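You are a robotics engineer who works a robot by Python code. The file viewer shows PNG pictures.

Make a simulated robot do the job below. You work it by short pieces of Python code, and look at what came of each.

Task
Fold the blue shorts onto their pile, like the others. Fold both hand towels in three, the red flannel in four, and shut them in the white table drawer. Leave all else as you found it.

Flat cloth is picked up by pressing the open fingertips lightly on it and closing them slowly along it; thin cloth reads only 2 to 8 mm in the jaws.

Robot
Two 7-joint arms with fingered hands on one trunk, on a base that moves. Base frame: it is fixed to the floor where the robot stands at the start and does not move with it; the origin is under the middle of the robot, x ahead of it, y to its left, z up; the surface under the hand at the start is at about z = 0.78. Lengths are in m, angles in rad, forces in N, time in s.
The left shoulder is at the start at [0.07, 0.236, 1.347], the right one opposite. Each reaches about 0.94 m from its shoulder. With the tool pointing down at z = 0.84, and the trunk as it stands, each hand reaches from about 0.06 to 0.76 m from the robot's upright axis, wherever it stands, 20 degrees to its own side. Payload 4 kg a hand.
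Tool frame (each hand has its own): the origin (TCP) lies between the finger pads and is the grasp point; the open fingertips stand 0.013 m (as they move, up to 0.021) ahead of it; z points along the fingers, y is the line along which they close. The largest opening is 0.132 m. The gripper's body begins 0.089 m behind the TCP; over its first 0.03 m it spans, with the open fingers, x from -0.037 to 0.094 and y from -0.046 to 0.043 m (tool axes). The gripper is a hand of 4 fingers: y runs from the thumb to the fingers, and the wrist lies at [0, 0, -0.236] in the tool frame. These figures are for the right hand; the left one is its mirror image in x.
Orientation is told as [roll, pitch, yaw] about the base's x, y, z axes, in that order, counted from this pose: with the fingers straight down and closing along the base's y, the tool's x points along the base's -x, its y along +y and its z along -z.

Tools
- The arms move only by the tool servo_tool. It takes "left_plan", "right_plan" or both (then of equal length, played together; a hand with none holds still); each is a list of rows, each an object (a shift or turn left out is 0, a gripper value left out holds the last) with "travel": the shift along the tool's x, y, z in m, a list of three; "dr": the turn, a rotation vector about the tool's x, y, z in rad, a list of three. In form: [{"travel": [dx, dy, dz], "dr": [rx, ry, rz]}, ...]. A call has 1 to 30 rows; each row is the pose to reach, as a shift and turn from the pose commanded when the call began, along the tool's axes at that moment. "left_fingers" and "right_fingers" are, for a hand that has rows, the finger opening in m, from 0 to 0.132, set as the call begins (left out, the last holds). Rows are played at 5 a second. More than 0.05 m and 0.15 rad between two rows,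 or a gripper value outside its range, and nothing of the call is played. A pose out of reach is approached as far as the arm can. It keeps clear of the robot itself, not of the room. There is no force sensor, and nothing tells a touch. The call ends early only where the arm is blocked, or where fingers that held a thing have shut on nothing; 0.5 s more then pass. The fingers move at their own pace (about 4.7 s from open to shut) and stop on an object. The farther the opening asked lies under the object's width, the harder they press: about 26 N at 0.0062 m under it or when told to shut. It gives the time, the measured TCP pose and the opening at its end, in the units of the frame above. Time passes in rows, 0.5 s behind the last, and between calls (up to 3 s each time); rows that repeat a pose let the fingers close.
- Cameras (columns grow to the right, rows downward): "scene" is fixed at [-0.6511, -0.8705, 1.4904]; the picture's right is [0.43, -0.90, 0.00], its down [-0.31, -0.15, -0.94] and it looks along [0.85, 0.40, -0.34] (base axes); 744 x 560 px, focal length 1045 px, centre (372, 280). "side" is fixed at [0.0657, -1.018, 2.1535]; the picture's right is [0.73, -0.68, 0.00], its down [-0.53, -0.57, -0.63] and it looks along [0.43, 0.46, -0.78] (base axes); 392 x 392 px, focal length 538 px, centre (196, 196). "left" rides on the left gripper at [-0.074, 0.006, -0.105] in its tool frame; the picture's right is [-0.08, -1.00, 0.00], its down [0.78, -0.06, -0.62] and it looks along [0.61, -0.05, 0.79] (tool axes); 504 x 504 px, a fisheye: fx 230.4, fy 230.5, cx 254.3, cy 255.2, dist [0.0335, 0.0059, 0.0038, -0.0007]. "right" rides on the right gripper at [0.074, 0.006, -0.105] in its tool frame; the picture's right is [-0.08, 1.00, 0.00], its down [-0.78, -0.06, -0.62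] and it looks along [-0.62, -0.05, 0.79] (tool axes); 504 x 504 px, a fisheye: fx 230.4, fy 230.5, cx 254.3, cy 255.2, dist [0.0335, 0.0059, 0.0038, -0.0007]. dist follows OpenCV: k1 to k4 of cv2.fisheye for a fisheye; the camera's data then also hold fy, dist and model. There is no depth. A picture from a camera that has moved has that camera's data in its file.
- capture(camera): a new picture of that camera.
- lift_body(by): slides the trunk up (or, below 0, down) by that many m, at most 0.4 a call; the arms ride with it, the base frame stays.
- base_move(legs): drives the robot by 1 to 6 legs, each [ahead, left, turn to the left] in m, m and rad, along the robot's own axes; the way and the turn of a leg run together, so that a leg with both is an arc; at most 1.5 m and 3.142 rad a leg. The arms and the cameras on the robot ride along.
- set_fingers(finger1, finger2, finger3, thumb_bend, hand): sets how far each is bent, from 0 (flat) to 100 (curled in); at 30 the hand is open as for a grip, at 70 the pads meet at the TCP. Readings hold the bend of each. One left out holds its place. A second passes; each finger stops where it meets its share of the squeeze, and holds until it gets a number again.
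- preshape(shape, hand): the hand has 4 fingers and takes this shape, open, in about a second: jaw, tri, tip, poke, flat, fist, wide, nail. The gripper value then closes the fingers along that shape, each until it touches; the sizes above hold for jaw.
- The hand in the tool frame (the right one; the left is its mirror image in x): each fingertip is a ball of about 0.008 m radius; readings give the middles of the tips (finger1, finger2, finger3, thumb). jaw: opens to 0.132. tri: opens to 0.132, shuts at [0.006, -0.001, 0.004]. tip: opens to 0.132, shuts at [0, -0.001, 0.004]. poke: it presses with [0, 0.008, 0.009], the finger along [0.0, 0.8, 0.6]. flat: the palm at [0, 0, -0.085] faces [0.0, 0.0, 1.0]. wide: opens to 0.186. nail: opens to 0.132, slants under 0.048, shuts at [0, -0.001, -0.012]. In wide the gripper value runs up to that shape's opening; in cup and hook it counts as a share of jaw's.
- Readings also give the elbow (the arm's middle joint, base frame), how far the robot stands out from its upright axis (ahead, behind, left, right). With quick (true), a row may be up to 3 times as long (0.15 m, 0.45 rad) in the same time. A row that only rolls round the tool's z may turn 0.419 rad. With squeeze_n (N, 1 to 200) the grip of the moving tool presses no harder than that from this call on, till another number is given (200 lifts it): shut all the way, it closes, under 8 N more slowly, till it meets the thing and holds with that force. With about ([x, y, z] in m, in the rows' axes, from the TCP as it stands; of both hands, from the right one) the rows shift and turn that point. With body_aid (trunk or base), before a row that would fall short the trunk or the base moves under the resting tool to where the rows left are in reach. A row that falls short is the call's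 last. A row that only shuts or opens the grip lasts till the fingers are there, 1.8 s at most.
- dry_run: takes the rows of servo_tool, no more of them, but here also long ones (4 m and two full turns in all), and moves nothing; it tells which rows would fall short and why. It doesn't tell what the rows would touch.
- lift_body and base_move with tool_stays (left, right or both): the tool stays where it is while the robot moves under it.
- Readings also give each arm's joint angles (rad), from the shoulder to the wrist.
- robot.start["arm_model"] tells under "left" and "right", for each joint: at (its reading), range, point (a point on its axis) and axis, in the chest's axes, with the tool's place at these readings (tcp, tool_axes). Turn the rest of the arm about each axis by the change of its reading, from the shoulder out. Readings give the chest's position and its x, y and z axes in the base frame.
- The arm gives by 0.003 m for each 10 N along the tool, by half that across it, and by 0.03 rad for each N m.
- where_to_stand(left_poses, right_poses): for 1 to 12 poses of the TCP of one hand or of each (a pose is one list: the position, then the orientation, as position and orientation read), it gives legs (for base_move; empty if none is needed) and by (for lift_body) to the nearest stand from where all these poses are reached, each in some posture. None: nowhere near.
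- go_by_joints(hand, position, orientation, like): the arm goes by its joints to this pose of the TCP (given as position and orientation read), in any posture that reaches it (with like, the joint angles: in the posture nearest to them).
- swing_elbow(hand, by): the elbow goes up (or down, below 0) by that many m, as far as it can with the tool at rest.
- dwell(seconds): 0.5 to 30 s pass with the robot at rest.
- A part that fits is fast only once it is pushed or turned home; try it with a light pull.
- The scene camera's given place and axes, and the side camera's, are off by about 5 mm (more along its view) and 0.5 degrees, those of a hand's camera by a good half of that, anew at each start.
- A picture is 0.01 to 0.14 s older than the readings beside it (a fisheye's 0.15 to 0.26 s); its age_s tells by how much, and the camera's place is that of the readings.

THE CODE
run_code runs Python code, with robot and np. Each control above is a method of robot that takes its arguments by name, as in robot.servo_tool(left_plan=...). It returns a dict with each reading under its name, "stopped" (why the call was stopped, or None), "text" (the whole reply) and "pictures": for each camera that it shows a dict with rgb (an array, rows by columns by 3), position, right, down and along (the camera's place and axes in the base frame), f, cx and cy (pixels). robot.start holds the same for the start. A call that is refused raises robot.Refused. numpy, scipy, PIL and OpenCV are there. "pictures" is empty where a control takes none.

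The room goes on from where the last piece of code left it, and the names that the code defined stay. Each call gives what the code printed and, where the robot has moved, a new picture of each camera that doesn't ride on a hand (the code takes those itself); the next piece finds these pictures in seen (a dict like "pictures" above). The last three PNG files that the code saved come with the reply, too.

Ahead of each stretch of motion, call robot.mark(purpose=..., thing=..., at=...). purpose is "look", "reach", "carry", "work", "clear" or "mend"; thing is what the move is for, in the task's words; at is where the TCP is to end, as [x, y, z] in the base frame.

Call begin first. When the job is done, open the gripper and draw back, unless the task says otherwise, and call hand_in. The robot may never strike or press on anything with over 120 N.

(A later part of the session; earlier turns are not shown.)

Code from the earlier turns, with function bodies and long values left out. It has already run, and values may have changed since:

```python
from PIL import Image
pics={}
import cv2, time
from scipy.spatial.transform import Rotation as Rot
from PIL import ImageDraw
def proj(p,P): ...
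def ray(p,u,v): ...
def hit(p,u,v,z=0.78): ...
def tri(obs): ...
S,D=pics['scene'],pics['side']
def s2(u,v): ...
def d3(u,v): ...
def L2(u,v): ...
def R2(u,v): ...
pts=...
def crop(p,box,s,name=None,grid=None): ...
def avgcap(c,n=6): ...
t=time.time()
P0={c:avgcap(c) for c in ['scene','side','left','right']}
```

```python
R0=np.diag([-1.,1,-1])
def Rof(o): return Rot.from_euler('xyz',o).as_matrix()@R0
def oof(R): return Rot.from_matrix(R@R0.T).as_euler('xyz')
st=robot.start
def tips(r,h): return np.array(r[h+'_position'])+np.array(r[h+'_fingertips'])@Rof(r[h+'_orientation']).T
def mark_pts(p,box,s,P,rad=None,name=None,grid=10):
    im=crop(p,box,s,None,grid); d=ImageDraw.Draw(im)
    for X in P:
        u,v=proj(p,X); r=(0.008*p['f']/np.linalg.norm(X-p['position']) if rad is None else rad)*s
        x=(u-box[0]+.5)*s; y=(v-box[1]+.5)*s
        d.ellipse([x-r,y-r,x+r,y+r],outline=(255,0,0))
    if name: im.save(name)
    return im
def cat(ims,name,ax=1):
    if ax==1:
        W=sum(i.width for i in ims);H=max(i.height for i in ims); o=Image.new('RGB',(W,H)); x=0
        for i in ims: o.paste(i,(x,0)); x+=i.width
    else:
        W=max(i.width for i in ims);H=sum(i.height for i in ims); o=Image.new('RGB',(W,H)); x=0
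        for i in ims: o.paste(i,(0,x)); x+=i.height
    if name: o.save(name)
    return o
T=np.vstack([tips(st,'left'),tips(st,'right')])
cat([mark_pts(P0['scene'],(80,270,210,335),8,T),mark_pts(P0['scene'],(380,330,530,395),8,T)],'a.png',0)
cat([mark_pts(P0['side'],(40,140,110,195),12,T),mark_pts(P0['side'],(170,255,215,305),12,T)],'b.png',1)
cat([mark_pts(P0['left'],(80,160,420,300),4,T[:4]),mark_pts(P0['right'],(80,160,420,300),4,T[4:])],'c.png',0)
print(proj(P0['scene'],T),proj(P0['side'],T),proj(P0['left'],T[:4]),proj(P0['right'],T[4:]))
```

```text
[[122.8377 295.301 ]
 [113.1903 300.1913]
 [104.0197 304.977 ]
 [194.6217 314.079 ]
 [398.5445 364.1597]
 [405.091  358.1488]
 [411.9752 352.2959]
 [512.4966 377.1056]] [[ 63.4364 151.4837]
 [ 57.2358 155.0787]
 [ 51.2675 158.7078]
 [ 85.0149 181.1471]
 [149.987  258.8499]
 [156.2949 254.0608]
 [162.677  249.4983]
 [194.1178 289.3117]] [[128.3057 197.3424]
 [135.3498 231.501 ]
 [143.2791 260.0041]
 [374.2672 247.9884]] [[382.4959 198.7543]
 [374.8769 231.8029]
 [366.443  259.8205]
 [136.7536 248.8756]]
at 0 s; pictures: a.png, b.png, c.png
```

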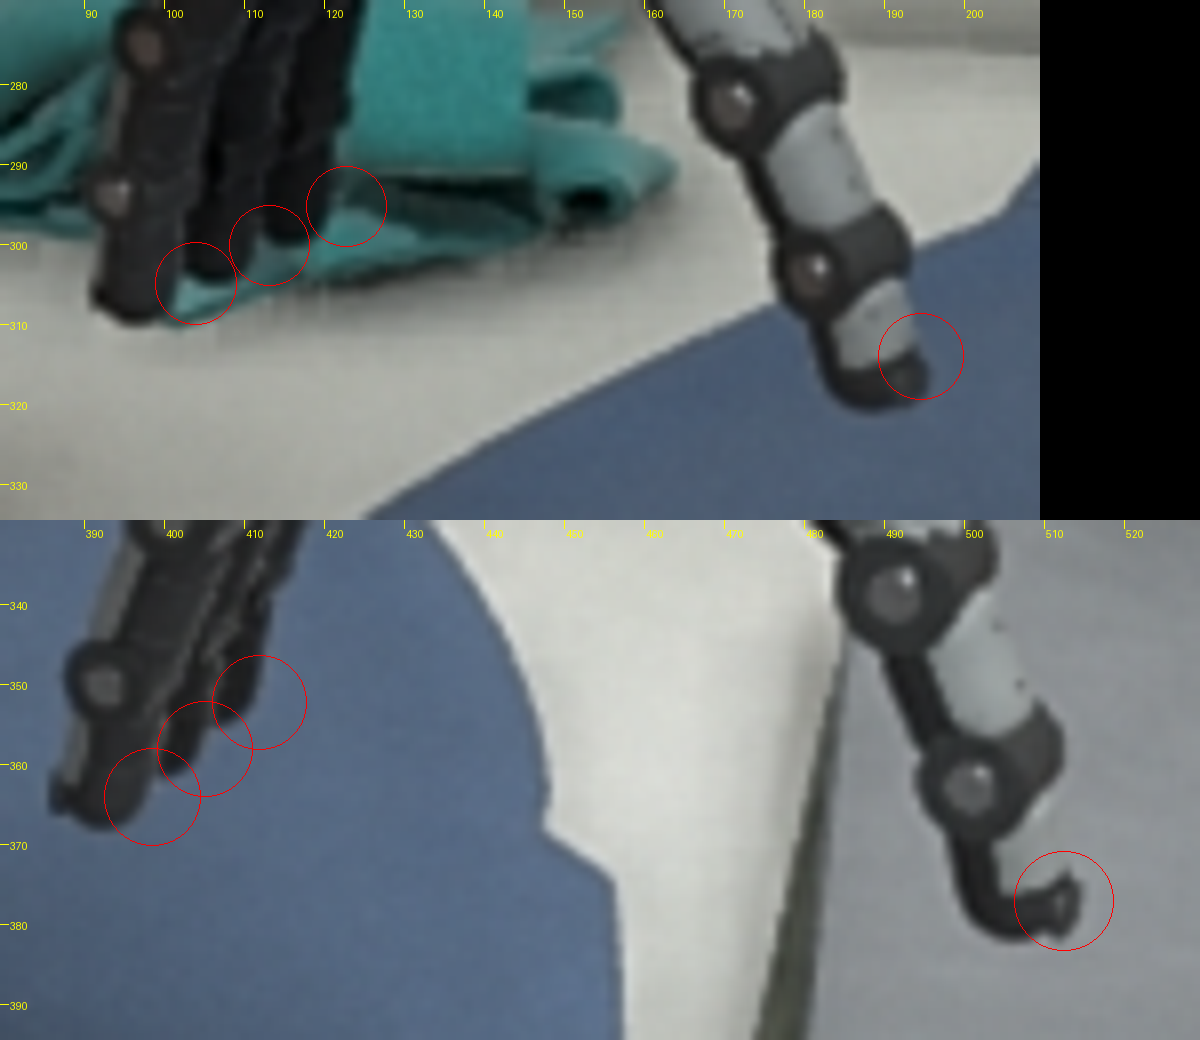

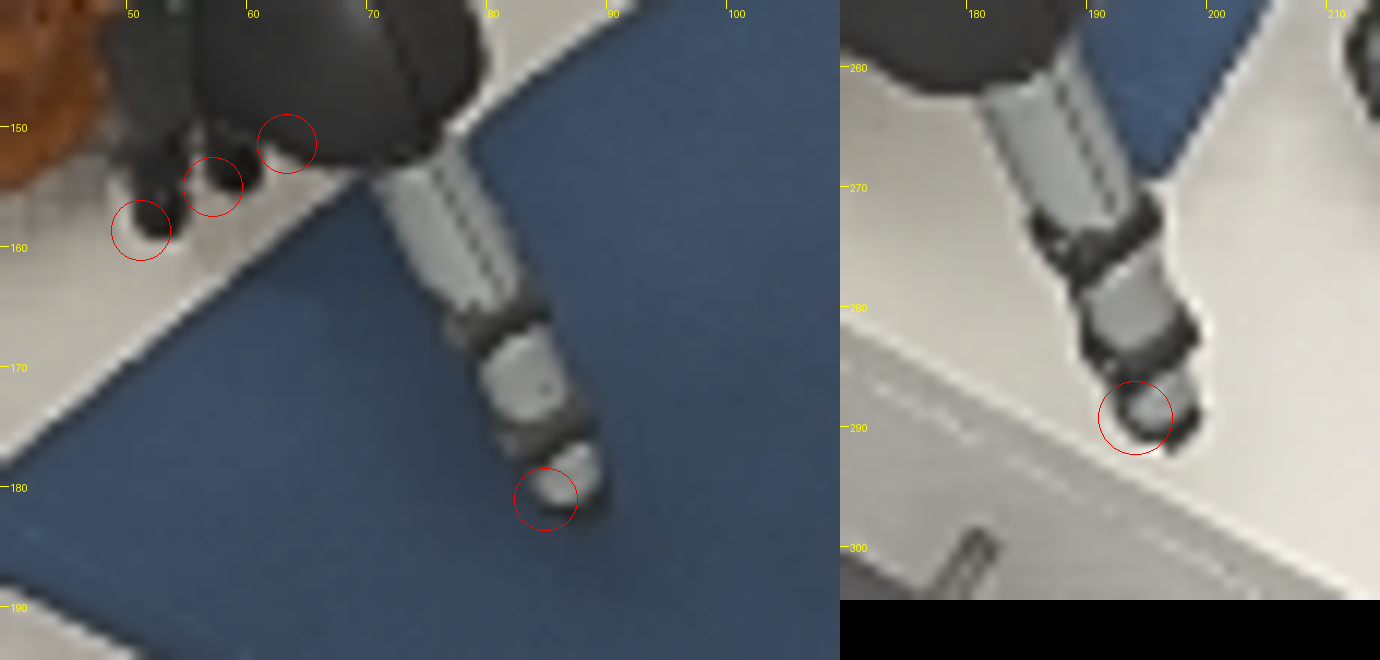

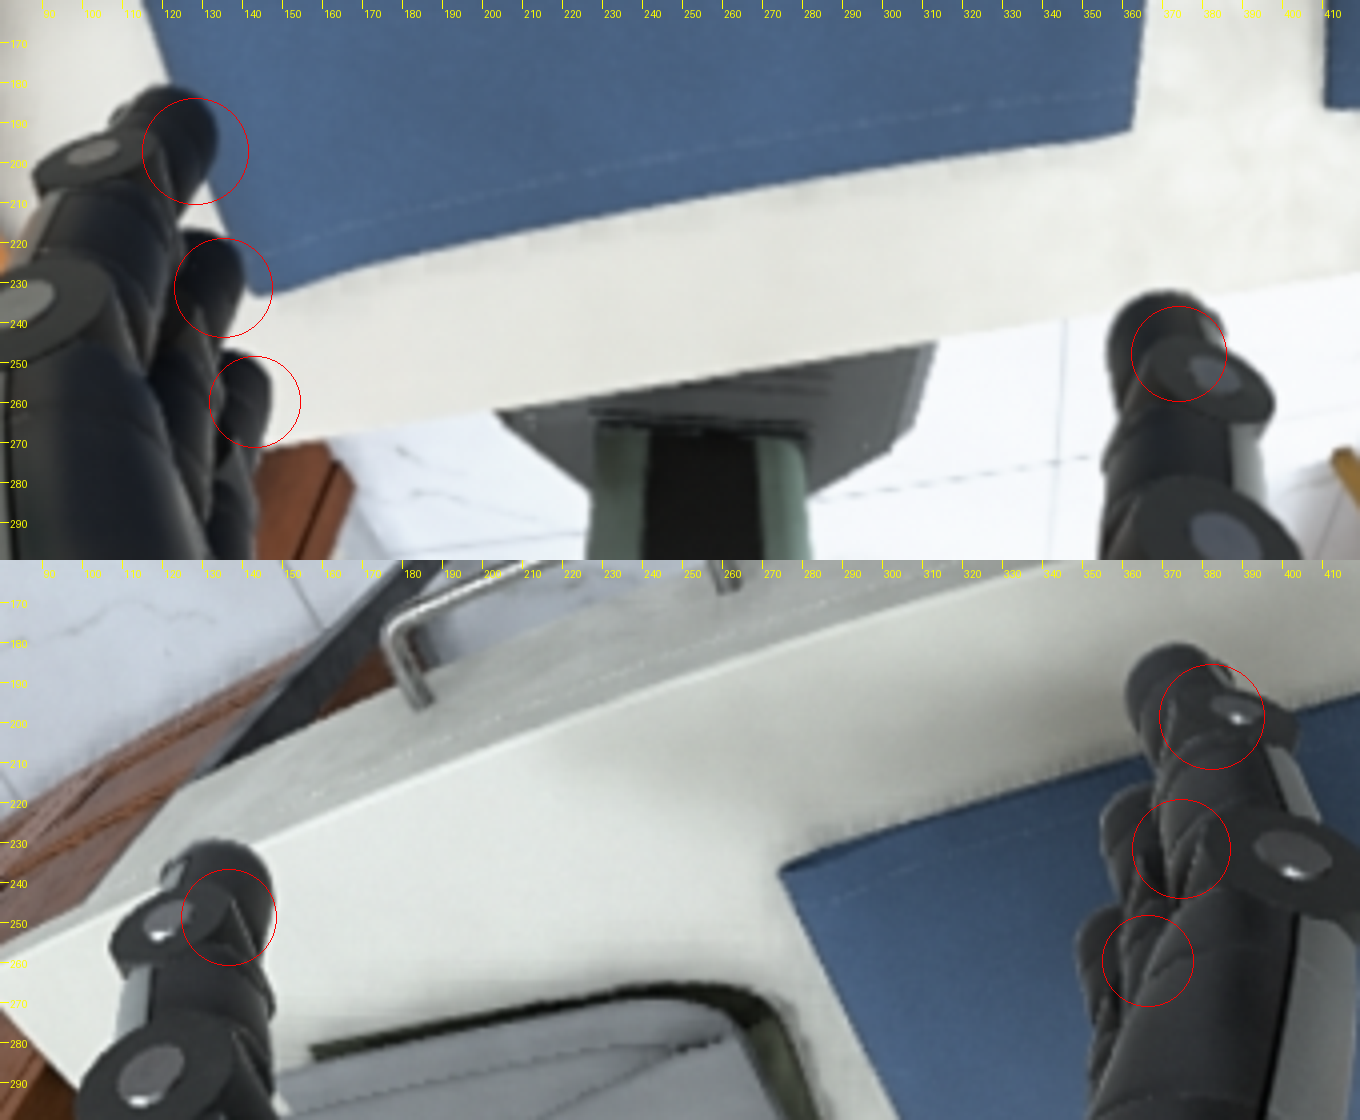

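```python
from scipy.optimize import least_squares
CAL={c:np.zeros(6) for c in ['scene','side','left','right']}
def fix(p,c,cal=None,shift=None):
    k=CAL[c] if cal is None else cal
    A=np.stack([p['right'],p['down'],p['along']],1); q=dict(p)
    q['position']=p['position']+A@k[:3]+(0 if shift is None else shift)
    B=A@Rot.from_rotvec(k[3:]).as_matrix(); q['right'],q['down'],q['along']=B.T
    return q
name_of=lambda p:[c for c in pics if pics[c] is p][0]
obs={k:[(name_of(p),u,v) for p,u,v in o] for k,o in pts.items()}
obs['sh LL']=[('scene',41.5,394),('side',32.5,184),('left',143.5,233.5)]
obs['sh RR']=[('scene',457,423.5),('right',274,237.5)]
obs['sh Lin']=[('scene',220.8,408.2),('side',101,220),('left',362.5,192),('right',489.5,174.5)]
obs['tab BL']=[('scene',43,268.5),('side',79,67)]
obs['red c1']=[('scene',503,298),('side',286,164)]
obs['red c2']=[('scene',632,319),('side',343.5,205)]
obs['teal c1']=[('scene',157.5,271.5),('side',127.5,88)]
obs['pile w']=[('scene',649,336),('side',334.5,231)]
obs['pile leg']=[('scene',619,413.5),('side',272,294)]
del obs['pile BR'], obs['pile BL']
onplane=['tab FR','tab BR','tab BL']; near=['sh LL','sh Lin','sh Rin','sh RR','crotch']
tipobs=[('scene',0,116.3,295),('scene',1,106.5,299.7),('scene',2,96.7,305.2),('scene',3,188,315.5),('scene',4,392.3,362.6),('scene',5,399.5,356),('scene',6,406,350),('scene',7,506,376.2),
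('side',1,59,153.2),('side',2,52.8,157.2),('side',3,87,179.8),('side',7,196,288.3),
('left',0,121,193),('left',1,128.5,228),('left',2,136.5,257),('left',3,370.5,246),('right',4,373.5,192.5),('right',5,366.5,227),('right',6,359.5,256),('right',7,134.5,242.5)]
keys=list(obs); cams=list(CAL)
X0=np.array([tri([(pics[c],u,v) for c,u,v in obs[k]])[0] for k in keys])
def unpack(x): return x[:24].reshape(4,6),x[24:30].reshape(2,3),x[30],x[31:].reshape(-1,3)
def resid(x):
    K,sh,zt,X=unpack(x); out=[]
    Q={c:fix(pics[c],c,K[i],sh[i-2] if i>=2 else None) for i,c in enumerate(cams)}
    for i,k in enumerate(keys):
        for c,u,v in obs[k]: out+=list((proj(Q[c],X[i])-[u,v])/0.9)
        if k in onplane: out.append((X[i,2]-zt)/0.001)
        if k in near: out.append((X[i,2]-zt-0.003)/0.002)
    for c,j,u,v in tipobs: out+=list((proj(Q[c],T[j]+sh[j//4])-[u,v])/1.0)
    out+=list(K[:2,:3].ravel()/0.005)+list(K[:2,3:].ravel()/0.007)+list(K[2:,:3].ravel()/0.003)+list(K[2:,3:].ravel()/0.005)+list(sh.ravel()/0.0025)+[(zt-0.78)/0.004]
    return np.array(out)
sol=least_squares(resid,np.r_[np.zeros(30),0.78,X0.ravel()],loss='soft_l1',x_scale=0.01)
K,sh,zt,X=unpack(sol.x); print(K,sh,zt,np.round(resid(sol.x),1))
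for i,c in enumerate(cams): CAL[c]=K[i].copy()
for k,x in zip(keys,X): print(k,x)
XB=dict(zip(keys,X))
print(hit(fix(pics['left'],'left'),60,285.5,zt))
```

```text
[[ 0.0022  0.0007  0.0012 -0.0001  0.0043 -0.0008]
 [-0.0011 -0.0008  0.0002 -0.0033 -0.0028 -0.0038]
 [ 0.0036  0.0015  0.0022 -0.0016  0.002  -0.0046]
 [ 0.0042  0.0034 -0.0035 -0.0032 -0.0021 -0.0014]] [[-0.0008  0.0002 -0.0012]
 [ 0.0004 -0.0001  0.0017]] 0.7794917005644811 [-0.2 -0.1  0.1 -0.3 -0.8  0.2 -0.4 -0.4 -0.   0.7  0.5  0.1  0.2 -0.6 -0.5  0.4 -0.2 -0.1  0.3  0.4  0.1 -0.1 -0.   0.5  0.1  0.1  0.   0.   0.1 -0.   0.3
  0.  -0.2 -0.3  0.1  0.4 -0.3  0.1 -0.3  0.1  0.5  0.4  0.5 -0.   0.5  0.  -0.1 -0.1 -0.3 -0.3  0.4 -0.8  0.6  0.2 -0.2 -0.1  0.4  0.3  0.2  0.1 -0.4 -0.3
 -0.1 -0.1 -0.2  1.2  0.1  0.3 -0.1  0.1 -0.1  0.1 -0.1  0.2  0.1  0.  -0.1 -0.1  0.1  0.  -0.1 -0.1  0.1  0.1 -0.2 -0.1  0.   0.  -0.  -0.  -0.1 -0.   0.1
  0.1 -0.2  0.4 -0.1  0.6  0.5 -0.1 -0.1 -1.2  0.2 -0.3 -0.4  0.3 -0.   0.5  0.5 -0.9  0.1  0.2  0.3 -0.2 -0.2 -0.2 -0.2 -0.9  0.   0.4 -0.1  0.   0.1 -0.
  0.2 -0.3  0.   0.9  0.4 -0.8 -0.2 -1.7 -0.1  0.6  0.4  0.1  0.2 -0.2 -0.2  0.  -0.   0.6 -0.1 -0.5 -0.4 -0.5  1.2  0.5  0.7  1.4  1.1 -1.2 -0.3  0.4 -0.9
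 -0.6 -0.4 -0.3 -0.3  0.1 -0.5  0.2 -0.   0.7 -0.1]
tab FR [ 0.653  -0.7661  0.7791]
tab BR [ 1.2668 -0.5855  0.7795]
tab BL [0.9076 0.6084 0.7793]
sh LL [0.4407 0.1958 0.7835]
sh Lin [ 0.5206 -0.0756  0.7821]
sh Rin [ 0.5405 -0.1431  0.7826]
sh RR [ 0.623  -0.412   0.7835]
crotch [ 0.7111 -0.0563  0.783 ]
waistL [0.9325 0.2073 0.7914]
waistR [ 1.0415 -0.1598  0.797 ]
handleL [ 0.5208 -0.4332  0.6998]
handleR [ 0.5552 -0.5537  0.7023]
red c1 [ 1.1238 -0.3136  0.7896]
red c2 [ 1.1291 -0.5549  0.7869]
teal c1 [0.969  0.3652 0.7887]
pile w [ 1.0125 -0.6062  0.8075]
pile leg [ 0.715  -0.6227  0.8039]
[0.3049 0.4278 0.7795]
at 0 s; pictures: none, as the robot has not moved
```

```python
TH=np.radians(16.5); ZT=0.78
RT=Rot.from_euler('z',TH).as_matrix(); OT=np.array([0.4762,-0.1692,ZT])
def W(P): return np.asarray(P,float)@RT.T+OT      # table -> base
def Tb(P): return (np.asarray(P,float)-OT)@RT      # base -> table
def cap(c,n=3): return fix(avgcap(c,n),c)
def ortho(p,u0=-0.1,u1=0.7,v0=-0.7,v1=0.7,s=1000,h=0.003,name=None,grid=0.05,lines=False):
    H=int(round((u1-u0)*s)); Wd=int(round((v1-v0)*s))
    uu,vv=np.meshgrid(u1-(np.arange(H)+.5)/s,v1-(np.arange(Wd)+.5)/s,indexing='ij')
    px=proj(p,W(np.stack([uu,vv,np.full_like(uu,h)],-1))).astype(np.float32)
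    a=cv2.remap(p['rgb'],px[...,0],px[...,1],cv2.INTER_CUBIC)
    im=Image.fromarray(a)
    if grid:
        d=ImageDraw.Draw(im)
        us=np.arange(np.ceil(u0/grid-1e-6),np.floor(u1/grid+1e-6)+1)*grid; vs=np.arange(np.ceil(v0/grid-1e-6),np.floor(v1/grid+1e-6)+1)*grid
        for u in us:
            d.text((2,(u1-u)*s-5),'%.2f'%u,fill=(255,255,0))
            for v in vs:
                x=(v1-v)*s;y=(u1-u)*s; d.line([(x-2,y),(x+2,y)],fill=(255,255,0)); d.line([(x,y-2),(x,y+2)],fill=(255,255,0))
        for v in vs: d.text(((v1-v)*s-12,2),'%.2f'%v,fill=(255,255,0))
    if name: im.save(name)
    return im
Q0={c:fix(P0[c],c) for c in P0}
ortho(Q0['side'],name='a.png'); ortho(Q0['scene'],name='b.png')
for k,x in XB.items(): print(k,Tb(x))
print('robot',Tb([0,0,0]),'L',Tb(st['left_position']),'R',Tb(st['right_position']))
```

```text
tab FR [-0.     -0.6225 -0.0009]
tab BR [ 0.6398 -0.6237 -0.0005]
tab BL [ 0.6345  0.6231 -0.0007]
sh LL [0.0696 0.3601 0.0035]
sh Lin [0.0692 0.0771 0.0021]
sh Rin [0.0691 0.0067 0.0026]
sh RR [ 0.0718 -0.2745  0.0035]
crotch [0.2573 0.0416 0.003 ]
waistL [0.5444 0.2314 0.0114]
waistR [ 0.5447 -0.1516  0.017 ]
handleL [-0.0322 -0.2658 -0.0802]
handleR [-0.0334 -0.3911 -0.0777]
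red c1 [ 0.5799 -0.3224  0.0096]
red c2 [ 0.5164 -0.5553  0.0069]
teal c1 [0.6243 0.3724 0.0087]
pile w [ 0.3901 -0.5713  0.0275]
pile leg [ 0.1001 -0.5027  0.0239]
robot [-0.4085  0.2975 -0.78  ] L [0.1196 0.2013 0.1423] R [-0.0276 -0.2695  0.1425]
at 0 s; pictures: a.png, b.png
```

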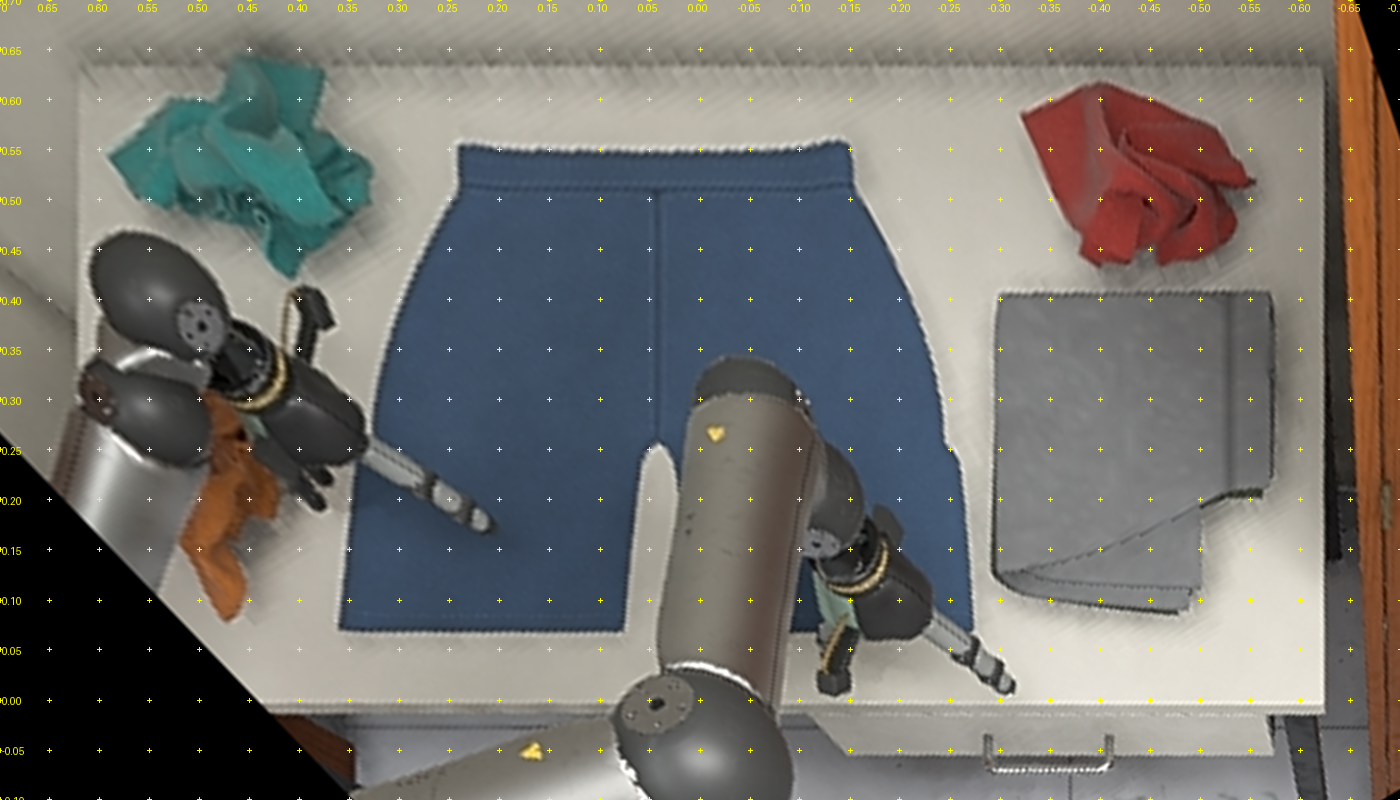

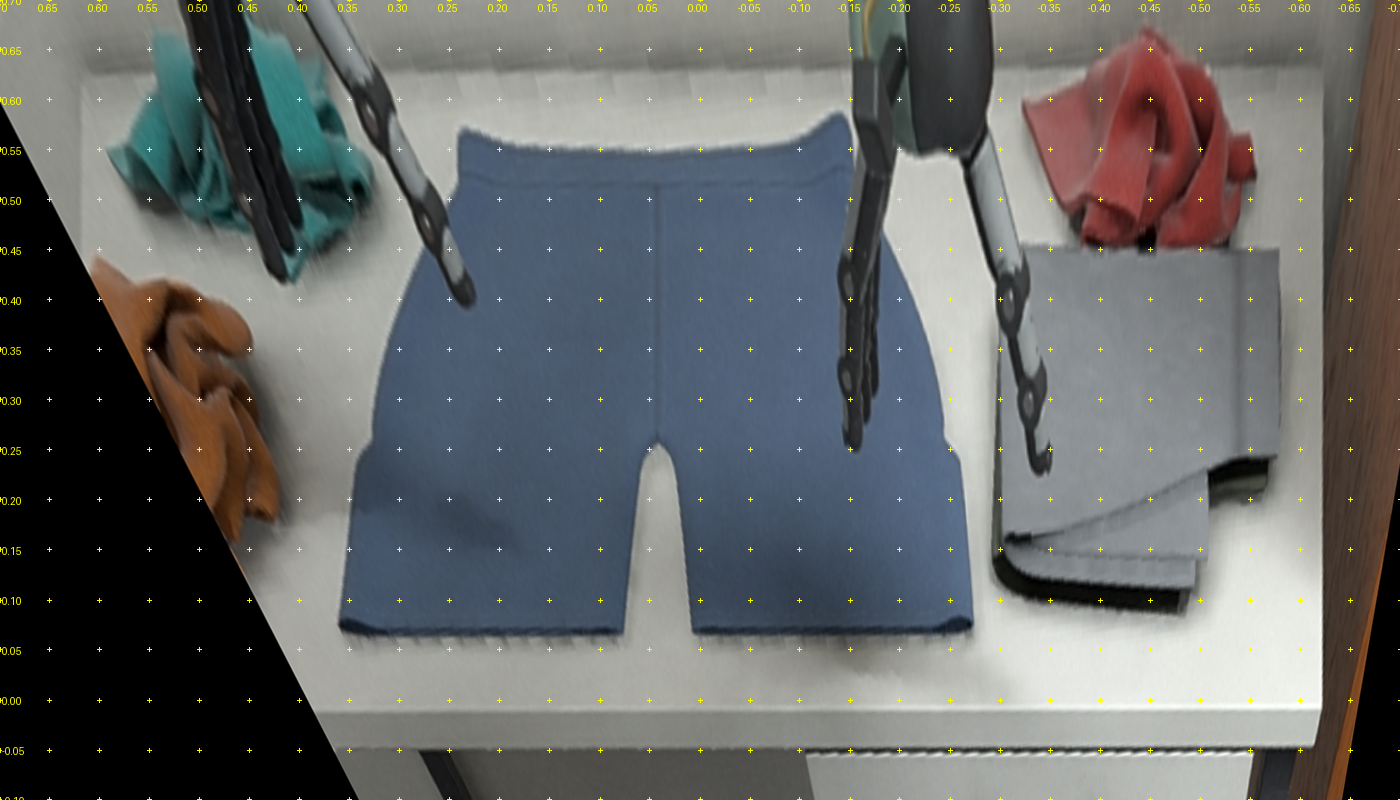

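```python
cat([crop(P0['left'],(130,220,370,420),4,None,20),crop(P0['right'],(270,0,504,150),4,None,20)],'a.png',1)
cat([crop(P0['side'],(0,180,130,392),5,None,20),crop(P0['side'],(250,150,392,392),5,None,20)],'b.png',1)
crop(P0['right'],(0,130,230,440),4,'c.png',20)
```

```text
at 0 s; pictures: a.png, b.png, c.png
```

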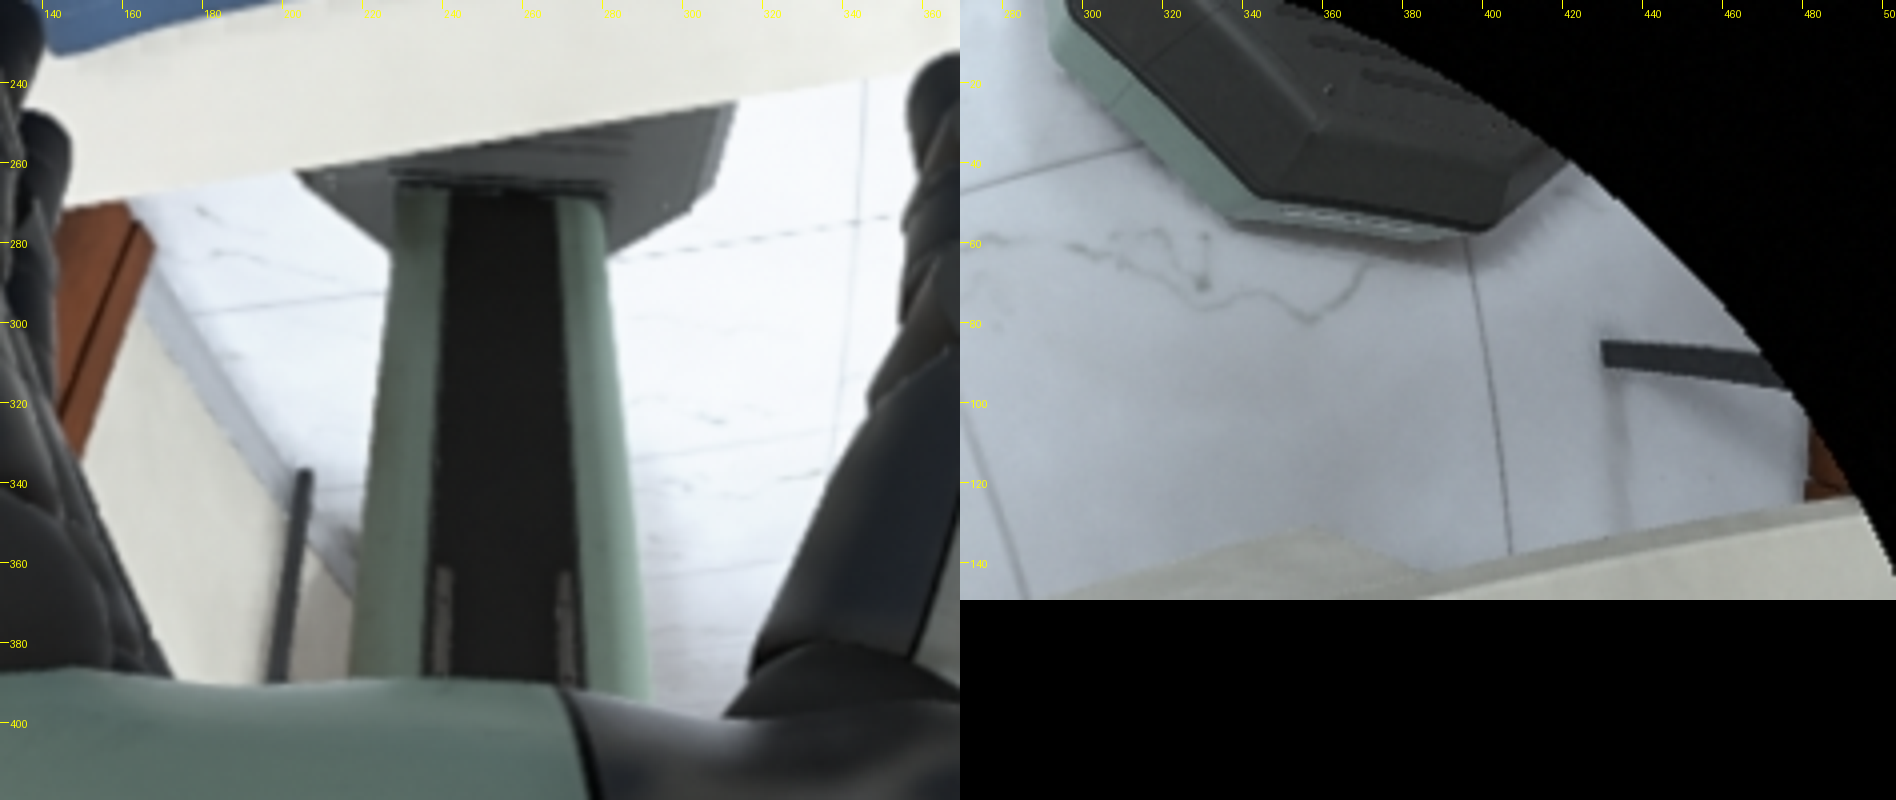

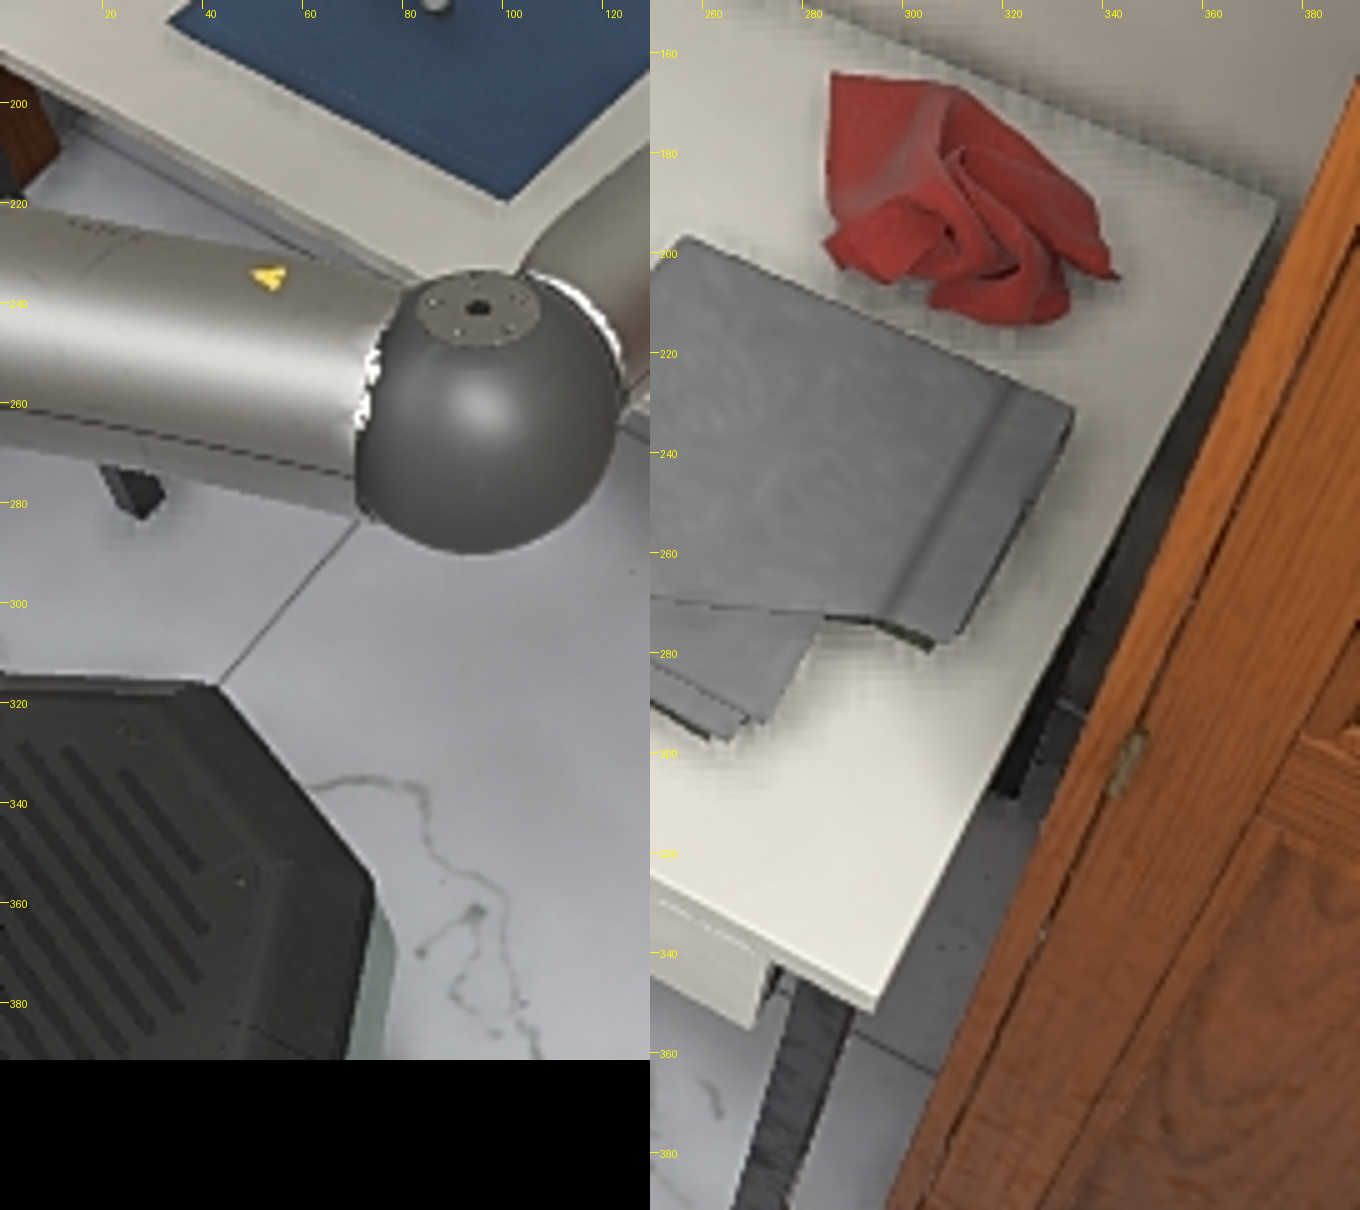

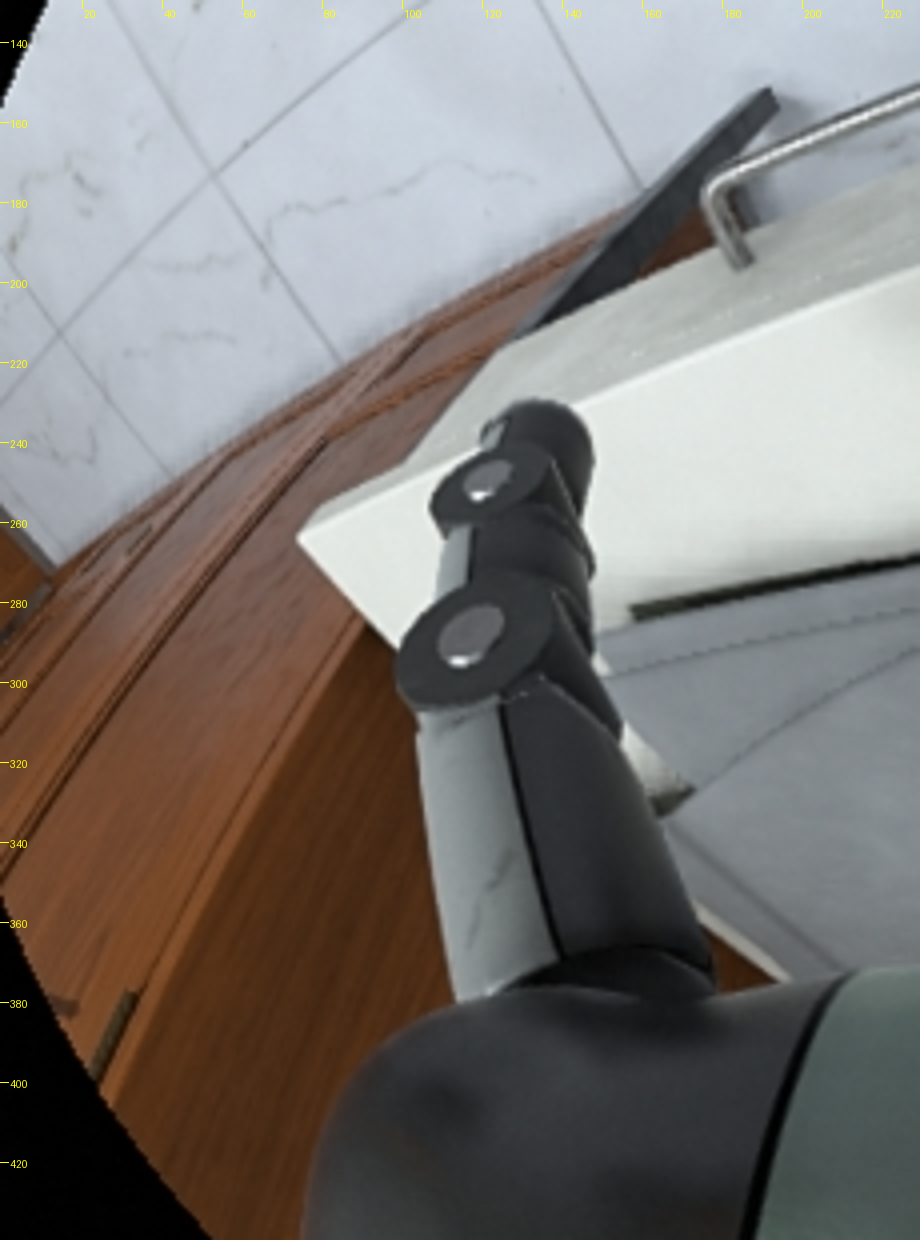

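```python
def vline(o1,o2):
    # vertical line seen at one pixel in each of two cameras
    (p,u,v),(q,a,b)=o1,o2; d=ray(p,u,v)[:2]; e=ray(q,a,b)[:2]
    t=np.linalg.solve(np.stack([d,-e],1),q['position'][:2]-p['position'][:2]); return np.r_[p['position'][:2]+t[0]*d,ZT]
Sx,Dx,Lx,Rx=[Q0[c] for c in ['scene','side','left','right']]
print('wardrobe front edge',Tb(vline((Dx,344,281),(Rx,52,345))),Tb(vline((Dx,344,281),(Sx,735,480))),Tb(vline((Rx,52,345),(Sx,735,480))))
print('wardrobe floor pts',[Tb(hit(Rx,*a,z=0)) for a in [(153,182),(85,220),(14,272)]])
print('ward back edge on wall',[Tb(hit(Sx,683,335,z=z)) for z in (0.75,0.78)])
print('legs',Tb(hit(Rx,191,152,z=0)),Tb(hit(Rx,430,87,z=0)),Tb(hit(Dx,28,283,z=0)),Tb(hit(Dx,321,308,z=0)))
print('left furniture',Tb(hit(Lx,168,281,z=0)),Tb(hit(Lx,162,270,z=0)),Tb(hit(Rx,480,124,z=0)),Tb(hit(Dx,11,209,z=0)))
print('base corner',tri([(Dx,74,356),(Rx,344,48)]),tri([(Dx,43,317),(Rx,402,57)]),tri([(Dx,47.5,356),(Rx,361.5,22)]))
for z in (0.2,0.25,0.3): print(z,hit(Lx,228,266,z),hit(Lx,281,269,z))
print('drawer front',[Tb(tri(o)[0]) for o in ([(Sx,327,518),(Dx,137,283)],[(Sx,659.5,546.5),(Dx,270,355)])])
```

```text
wardrobe front edge [ 0.0614 -0.6674  0.    ] [ 0.0725 -0.6669  0.    ] [ 0.0602 -0.6641  0.    ]
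wardrobe floor pts [array([ 0.0651, -0.8348, -0.78  ]), array([ 0.061 , -1.3906, -0.78  ]), array([ 0.0724, -2.7232, -0.78  ])]
ward back edge on wall [array([ 0.5452, -0.6513, -0.03  ]), array([ 0.4712, -0.6393,  0.    ])]
legs [ 0.0149 -0.588  -0.78  ] [ 0.0235  0.5757 -0.78  ] [ 0.0167  0.5857 -0.78  ] [ 0.5869 -0.6017 -0.78  ]
left furniture [-0.6823  0.9391 -0.78  ] [-0.586   0.9361 -0.78  ] [ 0.2462  0.924  -0.78  ] [ 0.2916  0.9472 -0.78  ]
base corner (array([ 0.2674, -0.1128,  0.1752]), [np.float64(0.0029973054833028106), np.float64(0.002997305483302699)]) (array([0.2669, 0.1063, 0.1806]), [np.float64(0.001248983402358784), np.float64(0.001248983402358785)]) (array([ 0.1879, -0.08  ,  0.2473]), [np.float64(0.0024859901863735724), np.float64(0.002485990186373638)])
0.2 [-0.1085  0.1272  0.2   ] [-0.107  -0.1259  0.2   ]
0.25 [-0.0654  0.1232  0.25  ] [-0.064  -0.1146  0.25  ]
0.3 [-0.0223  0.1192  0.3   ] [-0.021  -0.1033  0.3   ]
drawer front [array([-0.0036, -0.0974, -0.1244]), array([ 0.0013, -0.5628, -0.1263])]
at 0 s; pictures: none, as the robot has not moved
```

```python
AM=st['arm_model']
def rodr(a,t):
    K=np.array([[0,-a[2],a[1]],[a[2],0,-a[0]],[-a[1],a[0],0]]); return np.eye(3)+np.sin(t)*K+(1-np.cos(t))*K@K
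MD={h:dict(at=np.array(m['at']),lo=np.array(m['range'])[:,0],hi=np.array(m['range'])[:,1],pt=np.array(m['point']),ax=np.array(m['axis'])/np.linalg.norm(m['axis'],axis=1)[:,None],tcp=np.array(m['tcp']),R=Rot.from_matrix(np.array(m['tool_axes']).T).as_matrix()) for h,m in AM.items()}
def fk(h,q):
    m=MD[h]; R=np.eye(3); t=np.zeros(3); P=[];A=[]
    for i in range(7):
        P.append(R@m['pt'][i]+t); A.append(R@m['ax'][i])
        Ri=rodr(m['ax'][i],q[i]-m['at'][i]); t=t+R@(m['pt'][i]-Ri@m['pt'][i]); R=R@Ri
    return R@m['tcp']+t,R@m['R'],np.array(P),np.array(A)
def logR(R):
    c=np.clip((np.trace(R)-1)/2,-1,1); a=np.arccos(c)
    if a>3.0: return Rot.from_matrix(R).as_rotvec()
    w=np.array([R[2,1]-R[1,2],R[0,2]-R[2,0],R[1,0]-R[0,1]])/2
    return w if a<1e-6 else w*a/np.sin(a)
def ik(h,p,R,q0,iters=60,center=0.15,marg=0.03):
    m=MD[h]; q=np.array(q0,float); lo=m['lo']+marg; hi=m['hi']-marg; mid=(lo+hi)/2; half=(hi-lo)/2
    for it in range(iters):
        x,Rq,P,A=fk(h,q); e=np.r_[p-x,0.3*logR(R@Rq.T)]
        J=np.vstack([np.cross(A,x-P).T,0.3*A.T])
        n=np.linalg.norm(e); es=e*min(1,0.08/max(n,1e-9))
        g=-center*((q-mid)/half)**3 if it<iters-8 else np.zeros(7)
        free=np.ones(7,bool)
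        for k in range(3):
            Jf=J*free; Ji=Jf.T@np.linalg.inv(Jf@Jf.T+2e-4*np.eye(6)); dq=Ji@es+(np.eye(7)-Ji@Jf)@(g*free)
            bad=((q+dq>hi)&(q>=hi-1e-6))|((q+dq<lo)&(q<=lo+1e-6))
            if not (bad&free).any(): break
            free&=~bad
        q=np.clip(q+dq*free,lo,hi)
        if center==0 and n<2e-4: break
    x,Rq,P,A=fk(h,q); return q,np.linalg.norm(np.r_[p-x,0.3*logR(R@Rq.T)])
def Rz(d): return Rot.from_euler('z',d,degrees=True).as_matrix()
def ori(yaw,lean=0,toward=0):
    """tool axes in the table frame: fingers (tool y) toward azimuth 90+yaw; z leans by lean deg toward azimuth 'toward' (0 = into the table, 90 = left)"""
    a=np.radians(toward); ax=np.array([np.sin(a),-np.cos(a),0])
    return rodr(ax,np.radians(lean))@Rz(yaw)@R0
def to_chest(stand,p,R):
    u,v,hd,z=stand; B=Rz(hd); c=np.array([u,v,z-ZT])+B@np.array([0.005,0,0])
    return B.T@(np.asarray(p)-c),B.T@R
def from_chest(stand,P):
    u,v,hd,z=stand; B=Rz(hd); c=np.array([u,v,z-ZT])+B@np.array([0.005,0,0]); return P@B.T+c
def segd(a,b,c,d,n=8):
    s=np.linspace(0,1,n)[:,None]; X=a+s*(b-a); cd=d-c
    t=np.clip((X-c)@cd/max(cd@cd,1e-9),0,1)[:,None]; return np.linalg.norm(X-(c+t*cd),axis=1).min()
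def caps(h,q):
    x,R,P,A=fk(h,q); sx=1 if h=='right' else -1
    return [(P[1],P[3],0.06),(P[3],P[4],0.05),(P[4],P[5],0.045),(P[5],x-0.09*R[:,2],0.047),(x-0.09*R[:,2],x,0.035),(x-0.115*R[:,2],x-0.11*R[:,2]+sx*0.08*R[:,0],0.018)]
def clear2(ql,qr):
    return min(segd(a,b,c,d)-r-s for a,b,r in caps('left',ql) for c,d,s in caps('right',qr))
def clearbody(h,q):
    return min(segd(a,b,np.array([0.0,y,0.03]),np.array([0.0,y,-0.3]))-r-0.11 for a,b,r in caps(h,q)[1:] for y in (-0.06,0.06))
for h in ('left','right'):
    x,R,P,A=fk(h,st[h+'_joint angles']); print(x+st['chest position'],P[3]+st['chest position'],np.linalg.norm(np.diff(P,axis=0),axis=1))
print(ori(0,30,0)[:,2],ori(0,30,90)[:,2])
t=time.time(); print(ik('left',np.array([0.5,0.2,-0.5]),R0,st['right_joint angles']),time.time()-t)
print(ik('left',np.array([0.5,0.2,-0.5]),R0,st['left_joint angles']))
print(ik('right',np.array([0.5,-0.2,-0.5]),R0,st['right_joint angles']))
```

```text
[0.532  0.0589 0.9262] [0.2175 0.1866 1.0346] [0.0733 0.1042 0.2452 0.2819 0.0784 0.055 ]
[ 0.5247 -0.4351  0.9284] [ 0.2708 -0.5206  1.3373] [0.0733 0.1042 0.2452 0.2819 0.0784 0.055 ]
[ 0.5    0.    -0.866] [ 0.     0.5   -0.866]
(array([ 1.3819,  0.6118, -1.9003,  1.6048, -1.1403, -0.1668, -2.1592]), np.float64(1.7827660815384737e-16)) 0.021070003509521484
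(array([ 0.1873,  0.1028, -0.2876,  1.6934,  0.5006, -1.886 ,  1.3571]), np.float64(5.755539364462791e-17))
(array([ 1.286 ,  0.6398, -1.7514,  1.5873, -1.2216, -0.2294,  0.9273]), np.float64(1.1831829396653702e-16))
at 0 s; pictures: none, as the robot has not moved
```

```python
V0=0.042
def fold1(s,u,r,lean0,tilt=30,yaw=0):
    a=np.pi*s; p=np.array([u,V0+r*np.cos(a),0.018+0.72*r*np.sin(a)])
    R=rodr(np.array([1.,0,0]),np.radians(tilt*max(0,(s-0.3)/0.7)))@ori(yaw,lean0,0)
    return p,R
print(fold1(1,0.5,0.2,0)[1][:,2])
QU={'left':np.array([1.3,0.7,-1.7,1.6,-1.1,-0.2,0.9]),'right':np.array([1.286,0.64,-1.75,1.59,-1.22,-0.23,0.93])}
QD=np.array([0.2,0.3,-0.4,1.7,0.3,-1.8,1.4])
def track(h,stand,path,seeds=None):
    best=None
    for q in (seeds or [QU[h],QD]):
        qs=[];es=[]
        for i,(p,R) in enumerate(path):
            q,e=ik(h,*to_chest(stand,p,R),q,iters=40 if i==0 else 18); qs.append(q); es.append(e)
        if best is None or max(es)<max(best[1])-1e-4: best=(np.array(qs),np.array(es))
        if max(es)<1e-3: break
    return best
ss=np.linspace(0,1,5)
far=[fold1(s,0.515,0.17,0) for s in ss]; nearp=[fold1(s,0.105,0.29,0) for s in ss]
out=[]; t=time.time()
for fh,nh,hds,vs in (('left','right',(-15,-30,-45),(0.0,0.1,0.2)),('right','left',(15,30,45),(-0.1,0.0,0.1))):
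  for u in (-0.13,-0.2):
    for v in vs:
      for hd in hds:
        stand=(u,v,hd,1.30)
        a=track(fh,stand,far); b=track(nh,stand,nearp)
        ql,qr=(a[0],b[0]) if fh=='left' else (b[0],a[0])
        print(fh,stand,np.round(a[1],3),np.round(b[1],3),np.round([clear2(x,y) for x,y in zip(ql,qr)],2),round(min(clearbody(nh,q) for q in b[0]),2))
print(time.time()-t)
```

```text
[ 0.     0.5   -0.866]
left (-0.13, 0.0, -15, 1.3) [0.    0.    0.    0.017 0.08 ] [0.099 0.105 0.095 0.067 0.028] [0.17 0.09 0.18 0.23 0.26] -0.15
left (-0.13, 0.0, -30, 1.3) [0.    0.034 0.107 0.05  0.   ] [0.158 0.091 0.247 0.069 0.026] [ 0.01 -0.04  0.18  0.21  0.27] -0.13
left (-0.13, 0.0, -45, 1.3) [0. 0. 0. 0. 0.] [0.114 0.104 0.101 0.08  0.025] [0.21 0.08 0.07 0.28 0.29] -0.16
left (-0.13, 0.1, -15, 1.3) [0.    0.    0.    0.059 0.137] [0.01  0.204 0.098 0.09  0.056] [0.14 0.22 0.2  0.26 0.29] -0.09
left (-0.13, 0.1, -30, 1.3) [0.    0.026 0.093 0.    0.232] [0.038 0.115 0.132 0.093 0.05 ] [-0.04 -0.01  0.09  0.25  0.28] -0.11
left (-0.13, 0.1, -45, 1.3) [0.    0.074 0.13  0.071 0.   ] [0.062 0.088 0.102 0.099 0.082] [-0.01 -0.05  0.11  0.26  0.31] -0.14
left (-0.13, 0.2, -15, 1.3) [0.    0.    0.011 0.118 0.199] [0.017 0.    0.033 0.    0.   ] [0.08 0.05 0.11 0.27 0.31] 0.01
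left (-0.13, 0.2, -30, 1.3) [0.    0.    0.    0.124 0.135] [0.05  0.021 0.    0.    0.   ] [0.13 0.05 0.21 0.24 0.27] -0.0
left (-0.13, 0.2, -45, 1.3) [0.    0.043 0.091 0.    0.171] [0.139 0.124 0.193 0.181 0.062] [0.06 0.03 0.12 0.3  0.25] -0.12
left (-0.2, 0.0, -15, 1.3) [0.    0.    0.    0.157 0.113] [0.166 0.095 0.095 0.068 0.025] [0.17 0.07 0.13 0.15 0.24] -0.13
left (-0.2, 0.0, -30, 1.3) [0.    0.    0.    0.006 0.238] [0.188 0.134 0.088 0.074 0.019] [0.19 0.08 0.11 0.2  0.16] -0.12
left (-0.2, 0.0, -45, 1.3) [0.    0.    0.    0.    0.069] [0.17  0.125 0.081 0.073 0.01 ] [0.19 0.08 0.07 0.25 0.26] -0.11
left (-0.2, 0.1, -15, 1.3) [0.    0.    0.    0.191 0.211] [0.069 0.03  0.    0.    0.   ] [-0.06 -0.05  0.07  0.26  0.28] 0.09
left (-0.2, 0.1, -30, 1.3) [0.    0.    0.    0.213 0.192] [0.11  0.054 0.104 0.094 0.119] [0.17 0.07 0.18 0.14 0.29] -0.13
left (-0.2, 0.1, -45, 1.3) [0.    0.013 0.059 0.    0.037] [0.224 0.182 0.199 0.174 0.051] [0.07 0.06 0.09 0.24 0.21] -0.14
left (-0.2, 0.2, -15, 1.3) [0.    0.    0.092 0.141 0.218] [0.011 0.    0.    0.    0.   ] [ 0.04 -0.01  0.17  0.24  0.31] 0.08
left (-0.2, 0.2, -30, 1.3) [0.    0.    0.    0.195 0.158] [0.054 0.018 0.    0.    0.   ] [-0.03 -0.01  0.12  0.23  0.24] 0.06
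left (-0.2, 0.2, -45, 1.3) [0.    0.005 0.017 0.004 0.236] [0.03  0.095 0.111 0.1   0.01 ] [-0.03  0.    0.11  0.24  0.22] -0.13
right (-0.13, -0.1, 15, 1.3) [0.082 0.038 0.    0.    0.   ] [0.06  0.155 0.137 0.149 0.067] [0.28 0.31 0.22 0.18 0.16] -0.1
right (-0.13, -0.1, 30, 1.3) [0.017 0.    0.    0.    0.   ] [0.066 0.169 0.132 0.211 0.135] [0.27 0.32 0.11 0.06 0.05] -0.12
right (-0.13, -0.1, 45, 1.3) [0. 0. 0. 0. 0.] [0.057 0.167 0.137 0.273 0.151] [0.26 0.29 0.22 0.24 0.21] -0.12
right (-0.13, 0.0, 15, 1.3) [0.012 0.    0.    0.    0.   ] [0.077 0.075 0.137 0.396 0.115] [0.28 0.23 0.06 0.16 0.02] -0.09
right (-0.13, 0.0, 30, 1.3) [0. 0. 0. 0. 0.] [0.086 0.075 0.136 0.22  0.153] [0.28 0.27 0.18 0.19 0.2 ] -0.1
right (-0.13, 0.0, 45, 1.3) [0. 0. 0. 0. 0.] [0.    0.217 0.134 0.123 0.144] [0.24 0.32 0.14 0.11 0.19] -0.14
right (-0.13, 0.1, 15, 1.3) [0. 0. 0. 0. 0.] [0.    0.07  0.182 0.195 0.212] [0.24 0.24 0.22 0.11 0.19] -0.07
right (-0.13, 0.1, 30, 1.3) [0. 0. 0. 0. 0.] [0.    0.074 0.147 0.208 0.208] [0.24 0.26 0.13 0.12 0.18] -0.14
right (-0.13, 0.1, 45, 1.3) [0. 0. 0. 0. 0.] [0.    0.083 0.33  0.25  0.213] [0.24 0.23 0.26 0.14 0.2 ] -0.15
right (-0.2, -0.1, 15, 1.3) [0.114 0.073 0.    0.    0.   ] [0.    0.074 0.127 0.308 0.066] [0.23 0.22 0.19 0.31 0.13] 0.02
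right (-0.2, -0.1, 30, 1.3) [0.088 0.002 0.    0.    0.   ] [0.    0.128 0.229 0.291 0.098] [0.2  0.3  0.23 0.11 0.03] -0.04
right (-0.2, -0.1, 45, 1.3) [0.001 0.    0.    0.    0.   ] [0.044 0.155 0.271 0.216 0.154] [ 0.24  0.23  0.15 -0.03  0.08] -0.06
right (-0.2, 0.0, 15, 1.3) [0.164 0.007 0.003 0.    0.   ] [0.087 0.072 0.147 0.451 0.235] [0.22 0.23 0.19 0.26 0.1 ] -0.01
right (-0.2, 0.0, 30, 1.3) [0.001 0.    0.    0.    0.   ] [0.    0.227 0.328 0.202 0.176] [ 0.24  0.3   0.24 -0.01  0.08] -0.05
right (-0.2, 0.0, 45, 1.3) [0. 0. 0. 0. 0.] [0.076 0.203 0.208 0.145 0.233] [0.25 0.29 0.21 0.09 0.2 ] -0.11
right (-0.2, 0.1, 15, 1.3) [0.011 0.    0.    0.    0.   ] [0.    0.075 0.154 0.194 0.231] [ 0.22  0.18  0.06 -0.02  0.09] -0.04
right (-0.2, 0.1, 30, 1.3) [0. 0. 0. 0. 0.] [0.    0.221 0.328 0.189 0.303] [0.24 0.34 0.27 0.09 0.2 ] -0.1
right (-0.2, 0.1, 45, 1.3) [0. 0. 0. 0. 0.] [0.    0.219 0.338 0.205 0.244] [0.24 0.3  0.24 0.1  0.19] -0.13
3.1713502407073975
at 0 s; pictures: none, as the robot has not moved
```

```python
for h in ('left','right'):
    x,R,P,A=fk(h,np.zeros(7)); print(h,x,'\n',R,'\n',P,'\n',A)
```

```text
left [ 0.0687  0.2361 -0.9422] 
 [[-0.      1.      0.0034]
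 [ 1.      0.     -0.0018]
 [-0.0018  0.0034 -1.    ]] 
 [[ 0.0655  0.1645  0.0002]
 [ 0.0655  0.2378  0.0001]
 [ 0.0658  0.2375 -0.1041]
 [ 0.098   0.2372 -0.3472]
 [ 0.0676  0.2367 -0.6275]
 [ 0.0679  0.2365 -0.7059]
 [ 0.0681  0.2365 -0.7609]] 
 [[ 0.     -1.      0.0017]
 [ 1.      0.      0.0034]
 [-0.0034  0.0017  1.    ]
 [ 0.0001 -1.      0.0017]
 [ 1.      0.0001  0.0034]
 [ 0.     -1.      0.0018]
 [-0.0034  0.0018  1.    ]]
right [ 0.0687 -0.2349 -0.9414] 
 [[-0.0001  1.      0.0035]
 [ 1.      0.0001 -0.0018]
 [-0.0018  0.0035 -1.    ]] 
 [[ 0.0655 -0.16    0.0008]
 [ 0.0655 -0.2333  0.0009]
 [ 0.0658 -0.2335 -0.1032]
 [ 0.0981 -0.234  -0.3463]
 [ 0.0676 -0.2344 -0.6265]
 [ 0.068  -0.2346 -0.705 ]
 [ 0.0681 -0.2347 -0.76  ]] 
 [[ 0.     -1.      0.0017]
 [-1.     -0.     -0.0034]
 [ 0.0034 -0.0017 -1.    ]
 [ 0.     -1.      0.0017]
 [-1.     -0.0001 -0.0034]
 [ 0.     -1.      0.0018]
 [ 0.0035 -0.0018 -1.    ]]
at 0 s; pictures: none, as the robot has not moved
```

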